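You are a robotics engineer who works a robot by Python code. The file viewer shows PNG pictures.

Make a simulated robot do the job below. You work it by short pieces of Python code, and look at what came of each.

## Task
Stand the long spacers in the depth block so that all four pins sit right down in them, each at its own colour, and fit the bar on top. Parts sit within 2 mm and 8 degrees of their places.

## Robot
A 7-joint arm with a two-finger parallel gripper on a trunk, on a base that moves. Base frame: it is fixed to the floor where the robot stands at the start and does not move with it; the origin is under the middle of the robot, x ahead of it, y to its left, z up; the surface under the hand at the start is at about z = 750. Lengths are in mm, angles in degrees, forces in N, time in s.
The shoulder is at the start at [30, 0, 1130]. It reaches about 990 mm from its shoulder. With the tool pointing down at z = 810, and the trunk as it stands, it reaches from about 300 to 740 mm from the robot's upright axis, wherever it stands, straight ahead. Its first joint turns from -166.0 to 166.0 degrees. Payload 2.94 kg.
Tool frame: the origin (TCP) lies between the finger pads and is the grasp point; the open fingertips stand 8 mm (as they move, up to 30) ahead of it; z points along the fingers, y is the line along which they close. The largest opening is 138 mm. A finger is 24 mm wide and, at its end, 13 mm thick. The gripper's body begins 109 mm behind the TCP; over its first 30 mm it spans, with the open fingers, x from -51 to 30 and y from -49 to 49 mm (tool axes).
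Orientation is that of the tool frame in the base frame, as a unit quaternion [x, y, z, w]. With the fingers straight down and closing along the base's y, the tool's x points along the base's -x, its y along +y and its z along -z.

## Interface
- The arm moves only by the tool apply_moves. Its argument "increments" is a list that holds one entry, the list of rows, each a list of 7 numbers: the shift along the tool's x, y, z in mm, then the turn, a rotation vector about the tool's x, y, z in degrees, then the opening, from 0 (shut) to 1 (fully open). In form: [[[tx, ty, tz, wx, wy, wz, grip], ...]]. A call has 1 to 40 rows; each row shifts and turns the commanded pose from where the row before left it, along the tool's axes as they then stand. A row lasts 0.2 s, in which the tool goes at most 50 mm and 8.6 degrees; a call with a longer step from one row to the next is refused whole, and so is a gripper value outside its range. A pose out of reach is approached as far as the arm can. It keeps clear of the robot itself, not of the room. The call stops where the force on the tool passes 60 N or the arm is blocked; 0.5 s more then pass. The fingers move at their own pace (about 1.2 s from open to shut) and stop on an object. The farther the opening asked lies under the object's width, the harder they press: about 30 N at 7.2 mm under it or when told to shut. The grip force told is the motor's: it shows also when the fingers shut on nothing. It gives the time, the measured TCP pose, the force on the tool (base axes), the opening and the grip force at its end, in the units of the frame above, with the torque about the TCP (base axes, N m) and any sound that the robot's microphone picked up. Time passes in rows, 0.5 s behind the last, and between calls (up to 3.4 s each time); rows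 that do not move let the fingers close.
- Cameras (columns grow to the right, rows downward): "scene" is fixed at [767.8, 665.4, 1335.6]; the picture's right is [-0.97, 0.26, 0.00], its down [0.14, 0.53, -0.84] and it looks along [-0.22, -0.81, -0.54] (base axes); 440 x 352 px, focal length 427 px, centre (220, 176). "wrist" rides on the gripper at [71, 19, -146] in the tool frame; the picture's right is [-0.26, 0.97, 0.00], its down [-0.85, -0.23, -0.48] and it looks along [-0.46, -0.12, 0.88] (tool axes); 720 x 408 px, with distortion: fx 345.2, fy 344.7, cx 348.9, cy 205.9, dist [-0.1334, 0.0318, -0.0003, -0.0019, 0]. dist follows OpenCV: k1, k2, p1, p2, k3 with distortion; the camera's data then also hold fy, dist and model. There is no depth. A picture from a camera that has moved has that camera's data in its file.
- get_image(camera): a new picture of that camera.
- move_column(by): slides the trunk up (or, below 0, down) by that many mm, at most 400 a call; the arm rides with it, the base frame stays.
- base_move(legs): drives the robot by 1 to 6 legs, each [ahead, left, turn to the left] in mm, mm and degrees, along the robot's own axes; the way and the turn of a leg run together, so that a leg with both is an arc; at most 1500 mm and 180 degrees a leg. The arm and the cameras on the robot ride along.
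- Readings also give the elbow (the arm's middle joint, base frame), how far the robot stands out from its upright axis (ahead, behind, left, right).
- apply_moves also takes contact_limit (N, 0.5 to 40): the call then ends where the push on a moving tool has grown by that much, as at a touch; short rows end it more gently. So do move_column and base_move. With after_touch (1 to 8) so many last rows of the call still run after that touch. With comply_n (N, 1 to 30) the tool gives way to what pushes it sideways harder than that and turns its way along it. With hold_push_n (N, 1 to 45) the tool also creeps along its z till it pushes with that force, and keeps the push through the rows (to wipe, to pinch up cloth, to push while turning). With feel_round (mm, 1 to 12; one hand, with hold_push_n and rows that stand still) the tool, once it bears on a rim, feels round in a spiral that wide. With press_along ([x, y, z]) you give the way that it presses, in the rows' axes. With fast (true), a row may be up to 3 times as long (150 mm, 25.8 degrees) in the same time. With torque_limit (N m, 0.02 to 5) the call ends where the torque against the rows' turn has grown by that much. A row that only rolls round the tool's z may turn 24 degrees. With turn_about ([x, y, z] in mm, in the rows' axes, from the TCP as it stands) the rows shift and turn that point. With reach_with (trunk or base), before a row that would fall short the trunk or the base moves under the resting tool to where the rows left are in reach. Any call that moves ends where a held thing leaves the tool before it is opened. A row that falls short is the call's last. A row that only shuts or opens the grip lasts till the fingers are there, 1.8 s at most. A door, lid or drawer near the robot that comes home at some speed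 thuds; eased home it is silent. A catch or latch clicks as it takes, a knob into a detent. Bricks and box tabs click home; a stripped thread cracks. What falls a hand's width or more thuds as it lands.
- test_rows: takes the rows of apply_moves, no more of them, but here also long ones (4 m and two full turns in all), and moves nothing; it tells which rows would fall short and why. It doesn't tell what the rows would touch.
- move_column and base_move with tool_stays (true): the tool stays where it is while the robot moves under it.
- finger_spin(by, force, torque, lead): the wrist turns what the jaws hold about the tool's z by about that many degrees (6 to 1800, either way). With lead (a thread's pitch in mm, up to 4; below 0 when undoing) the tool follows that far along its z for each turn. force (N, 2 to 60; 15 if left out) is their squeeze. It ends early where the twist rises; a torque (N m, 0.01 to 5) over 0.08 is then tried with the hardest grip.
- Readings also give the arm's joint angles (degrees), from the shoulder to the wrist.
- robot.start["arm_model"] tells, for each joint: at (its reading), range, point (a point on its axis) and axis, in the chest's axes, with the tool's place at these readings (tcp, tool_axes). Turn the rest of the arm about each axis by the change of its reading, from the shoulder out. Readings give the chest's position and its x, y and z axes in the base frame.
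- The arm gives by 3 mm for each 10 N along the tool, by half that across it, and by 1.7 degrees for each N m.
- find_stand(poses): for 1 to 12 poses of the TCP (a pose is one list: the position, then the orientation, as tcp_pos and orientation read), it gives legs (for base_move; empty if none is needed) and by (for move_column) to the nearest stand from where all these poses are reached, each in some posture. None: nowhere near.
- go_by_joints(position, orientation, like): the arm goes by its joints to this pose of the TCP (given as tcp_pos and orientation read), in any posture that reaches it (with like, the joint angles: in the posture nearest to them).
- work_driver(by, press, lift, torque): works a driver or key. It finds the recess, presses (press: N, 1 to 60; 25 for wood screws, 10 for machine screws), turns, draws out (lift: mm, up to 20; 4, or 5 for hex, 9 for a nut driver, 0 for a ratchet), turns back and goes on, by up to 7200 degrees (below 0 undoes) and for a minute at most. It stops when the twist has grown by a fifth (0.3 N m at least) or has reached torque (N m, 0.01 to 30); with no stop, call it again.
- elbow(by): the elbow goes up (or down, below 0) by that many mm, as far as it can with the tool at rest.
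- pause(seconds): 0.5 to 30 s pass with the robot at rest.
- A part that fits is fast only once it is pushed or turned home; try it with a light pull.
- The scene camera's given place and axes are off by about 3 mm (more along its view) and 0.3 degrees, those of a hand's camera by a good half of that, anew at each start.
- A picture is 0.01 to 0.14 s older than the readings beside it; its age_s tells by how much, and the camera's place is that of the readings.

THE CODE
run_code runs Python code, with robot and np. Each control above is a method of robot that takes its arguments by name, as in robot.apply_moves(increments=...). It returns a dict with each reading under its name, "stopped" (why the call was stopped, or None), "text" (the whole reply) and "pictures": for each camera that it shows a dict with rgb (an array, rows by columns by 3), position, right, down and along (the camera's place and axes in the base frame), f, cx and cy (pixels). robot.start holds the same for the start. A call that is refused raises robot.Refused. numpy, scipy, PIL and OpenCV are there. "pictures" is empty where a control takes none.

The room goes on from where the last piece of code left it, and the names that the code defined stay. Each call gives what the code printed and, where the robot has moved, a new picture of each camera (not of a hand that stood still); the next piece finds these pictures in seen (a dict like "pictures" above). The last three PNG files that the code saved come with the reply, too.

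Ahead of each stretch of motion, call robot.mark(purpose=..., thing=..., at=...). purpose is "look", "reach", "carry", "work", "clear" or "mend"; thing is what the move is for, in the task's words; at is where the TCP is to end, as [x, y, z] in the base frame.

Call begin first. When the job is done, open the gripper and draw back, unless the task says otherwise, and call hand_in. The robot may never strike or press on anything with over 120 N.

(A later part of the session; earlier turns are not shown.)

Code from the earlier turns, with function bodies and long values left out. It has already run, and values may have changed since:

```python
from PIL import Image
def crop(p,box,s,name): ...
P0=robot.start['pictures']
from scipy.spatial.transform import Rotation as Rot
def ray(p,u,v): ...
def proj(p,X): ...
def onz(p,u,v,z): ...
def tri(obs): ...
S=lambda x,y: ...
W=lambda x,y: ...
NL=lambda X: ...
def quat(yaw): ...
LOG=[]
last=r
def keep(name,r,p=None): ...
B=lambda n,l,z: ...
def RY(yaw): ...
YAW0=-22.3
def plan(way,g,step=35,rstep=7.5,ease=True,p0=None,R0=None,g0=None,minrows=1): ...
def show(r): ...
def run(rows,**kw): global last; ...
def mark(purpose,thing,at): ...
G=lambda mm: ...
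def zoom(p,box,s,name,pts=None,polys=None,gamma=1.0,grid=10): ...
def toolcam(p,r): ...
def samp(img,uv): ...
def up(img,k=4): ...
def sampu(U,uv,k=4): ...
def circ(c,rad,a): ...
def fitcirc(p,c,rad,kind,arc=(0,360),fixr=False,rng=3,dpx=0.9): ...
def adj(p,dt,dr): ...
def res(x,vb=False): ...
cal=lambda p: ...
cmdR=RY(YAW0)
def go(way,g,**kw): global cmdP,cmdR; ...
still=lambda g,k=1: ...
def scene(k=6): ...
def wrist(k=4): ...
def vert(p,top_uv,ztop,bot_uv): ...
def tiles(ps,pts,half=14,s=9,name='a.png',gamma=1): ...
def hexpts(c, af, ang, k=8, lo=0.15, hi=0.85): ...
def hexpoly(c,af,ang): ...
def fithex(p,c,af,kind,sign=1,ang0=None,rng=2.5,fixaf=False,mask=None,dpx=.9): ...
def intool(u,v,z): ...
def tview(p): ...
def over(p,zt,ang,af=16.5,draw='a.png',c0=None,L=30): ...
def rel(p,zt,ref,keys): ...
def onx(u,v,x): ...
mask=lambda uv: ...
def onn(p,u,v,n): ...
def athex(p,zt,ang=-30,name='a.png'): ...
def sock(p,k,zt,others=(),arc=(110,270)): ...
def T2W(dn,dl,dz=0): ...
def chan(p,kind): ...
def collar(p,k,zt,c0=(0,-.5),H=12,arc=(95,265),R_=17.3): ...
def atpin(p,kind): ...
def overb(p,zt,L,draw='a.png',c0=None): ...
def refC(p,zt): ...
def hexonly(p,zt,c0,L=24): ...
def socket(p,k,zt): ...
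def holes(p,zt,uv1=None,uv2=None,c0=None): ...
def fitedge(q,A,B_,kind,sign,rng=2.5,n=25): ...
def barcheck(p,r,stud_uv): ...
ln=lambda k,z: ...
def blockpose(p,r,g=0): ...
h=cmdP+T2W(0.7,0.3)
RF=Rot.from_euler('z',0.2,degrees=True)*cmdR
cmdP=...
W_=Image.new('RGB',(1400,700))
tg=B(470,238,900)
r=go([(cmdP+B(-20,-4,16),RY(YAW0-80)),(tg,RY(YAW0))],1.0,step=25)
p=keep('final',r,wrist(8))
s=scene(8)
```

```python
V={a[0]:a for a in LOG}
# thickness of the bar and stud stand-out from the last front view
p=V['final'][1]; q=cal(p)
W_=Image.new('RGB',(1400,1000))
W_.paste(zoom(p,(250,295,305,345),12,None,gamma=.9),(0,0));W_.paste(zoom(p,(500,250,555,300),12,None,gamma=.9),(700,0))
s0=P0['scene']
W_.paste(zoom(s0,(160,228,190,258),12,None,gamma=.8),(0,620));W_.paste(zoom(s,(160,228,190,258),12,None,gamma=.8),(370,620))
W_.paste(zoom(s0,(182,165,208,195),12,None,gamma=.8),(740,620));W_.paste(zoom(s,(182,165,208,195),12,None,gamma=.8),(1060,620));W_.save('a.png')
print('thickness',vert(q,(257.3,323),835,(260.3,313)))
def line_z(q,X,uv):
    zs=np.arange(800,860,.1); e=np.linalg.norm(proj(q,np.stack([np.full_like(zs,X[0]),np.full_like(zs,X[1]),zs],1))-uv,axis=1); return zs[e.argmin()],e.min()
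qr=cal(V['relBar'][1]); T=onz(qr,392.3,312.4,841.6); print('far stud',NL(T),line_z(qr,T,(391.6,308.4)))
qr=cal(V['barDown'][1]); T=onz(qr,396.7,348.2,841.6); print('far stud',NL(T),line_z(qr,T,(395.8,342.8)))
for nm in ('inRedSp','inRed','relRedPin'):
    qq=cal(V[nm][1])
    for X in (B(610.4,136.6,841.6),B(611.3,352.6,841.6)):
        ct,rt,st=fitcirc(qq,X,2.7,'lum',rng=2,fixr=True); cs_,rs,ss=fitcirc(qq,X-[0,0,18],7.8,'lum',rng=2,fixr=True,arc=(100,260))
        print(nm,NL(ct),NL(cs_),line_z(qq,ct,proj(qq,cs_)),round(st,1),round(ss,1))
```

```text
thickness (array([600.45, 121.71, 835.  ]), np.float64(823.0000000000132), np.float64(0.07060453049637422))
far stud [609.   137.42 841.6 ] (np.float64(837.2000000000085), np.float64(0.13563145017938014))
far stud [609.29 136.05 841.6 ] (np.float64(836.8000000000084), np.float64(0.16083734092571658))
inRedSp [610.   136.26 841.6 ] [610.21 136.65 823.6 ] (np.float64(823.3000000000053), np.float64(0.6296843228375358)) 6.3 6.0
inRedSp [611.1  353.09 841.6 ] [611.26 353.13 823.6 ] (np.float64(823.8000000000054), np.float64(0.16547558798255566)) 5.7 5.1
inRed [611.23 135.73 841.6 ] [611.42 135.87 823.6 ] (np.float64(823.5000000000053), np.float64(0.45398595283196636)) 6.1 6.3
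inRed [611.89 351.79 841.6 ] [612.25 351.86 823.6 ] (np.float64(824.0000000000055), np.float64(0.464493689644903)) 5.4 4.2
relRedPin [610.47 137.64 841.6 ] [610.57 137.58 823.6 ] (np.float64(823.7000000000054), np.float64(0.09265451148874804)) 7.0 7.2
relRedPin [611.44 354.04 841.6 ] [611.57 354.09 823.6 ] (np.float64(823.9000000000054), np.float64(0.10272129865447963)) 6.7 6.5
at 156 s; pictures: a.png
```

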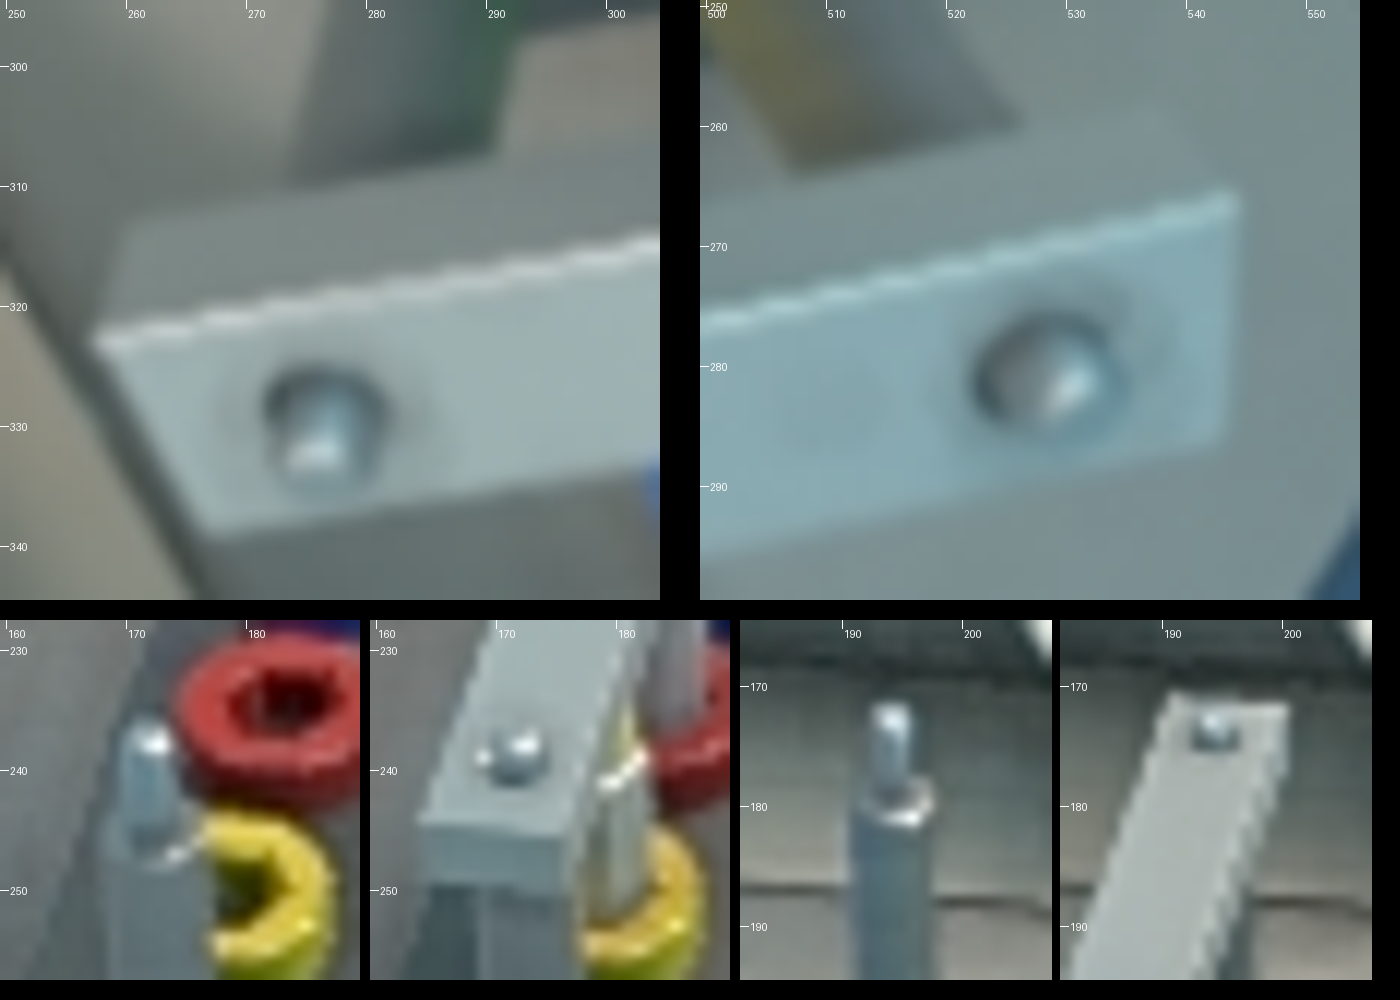

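```python
T1,T2=onz(q,275.8,333.2,841.6),onz(q,531.3,282.5,841.6); print(NL(T1),NL(T2))
for z in (834,835,836,837,838):
    e1=(onz(q,257.3,323,z)+onz(q,267,339.3,z))/2; e2=(onz(q,544.3,265.5,z)+onz(q,543.3,286,z))/2
    print(z,'underside',z-12,'end centres minus studs',NL(e1-T1)[:2],NL(e2-T2)[:2])
print('held: underside at',857.5-21.9-12,'shoulder 823.7')
```

```text
[609.66 136.79 841.6 ] [610.07 353.36 841.6 ]
834 underside 822 end centres minus studs [  2.77 -15.63] [ 3.85 14.22]
835 underside 823 end centres minus studs [  1.76 -14.98] [ 2.83 13.71]
836 underside 824 end centres minus studs [  0.74 -14.32] [ 1.81 13.19]
837 underside 825 end centres minus studs [ -0.27 -13.67] [ 0.79 12.67]
838 underside 826 end centres minus studs [ -1.28 -13.02] [-0.23 12.15]
held: underside at 823.6 shoulder 823.7
at 156 s; pictures: none, as the robot has not moved
```

Request:
hand_in()

```text
Handed in.
```

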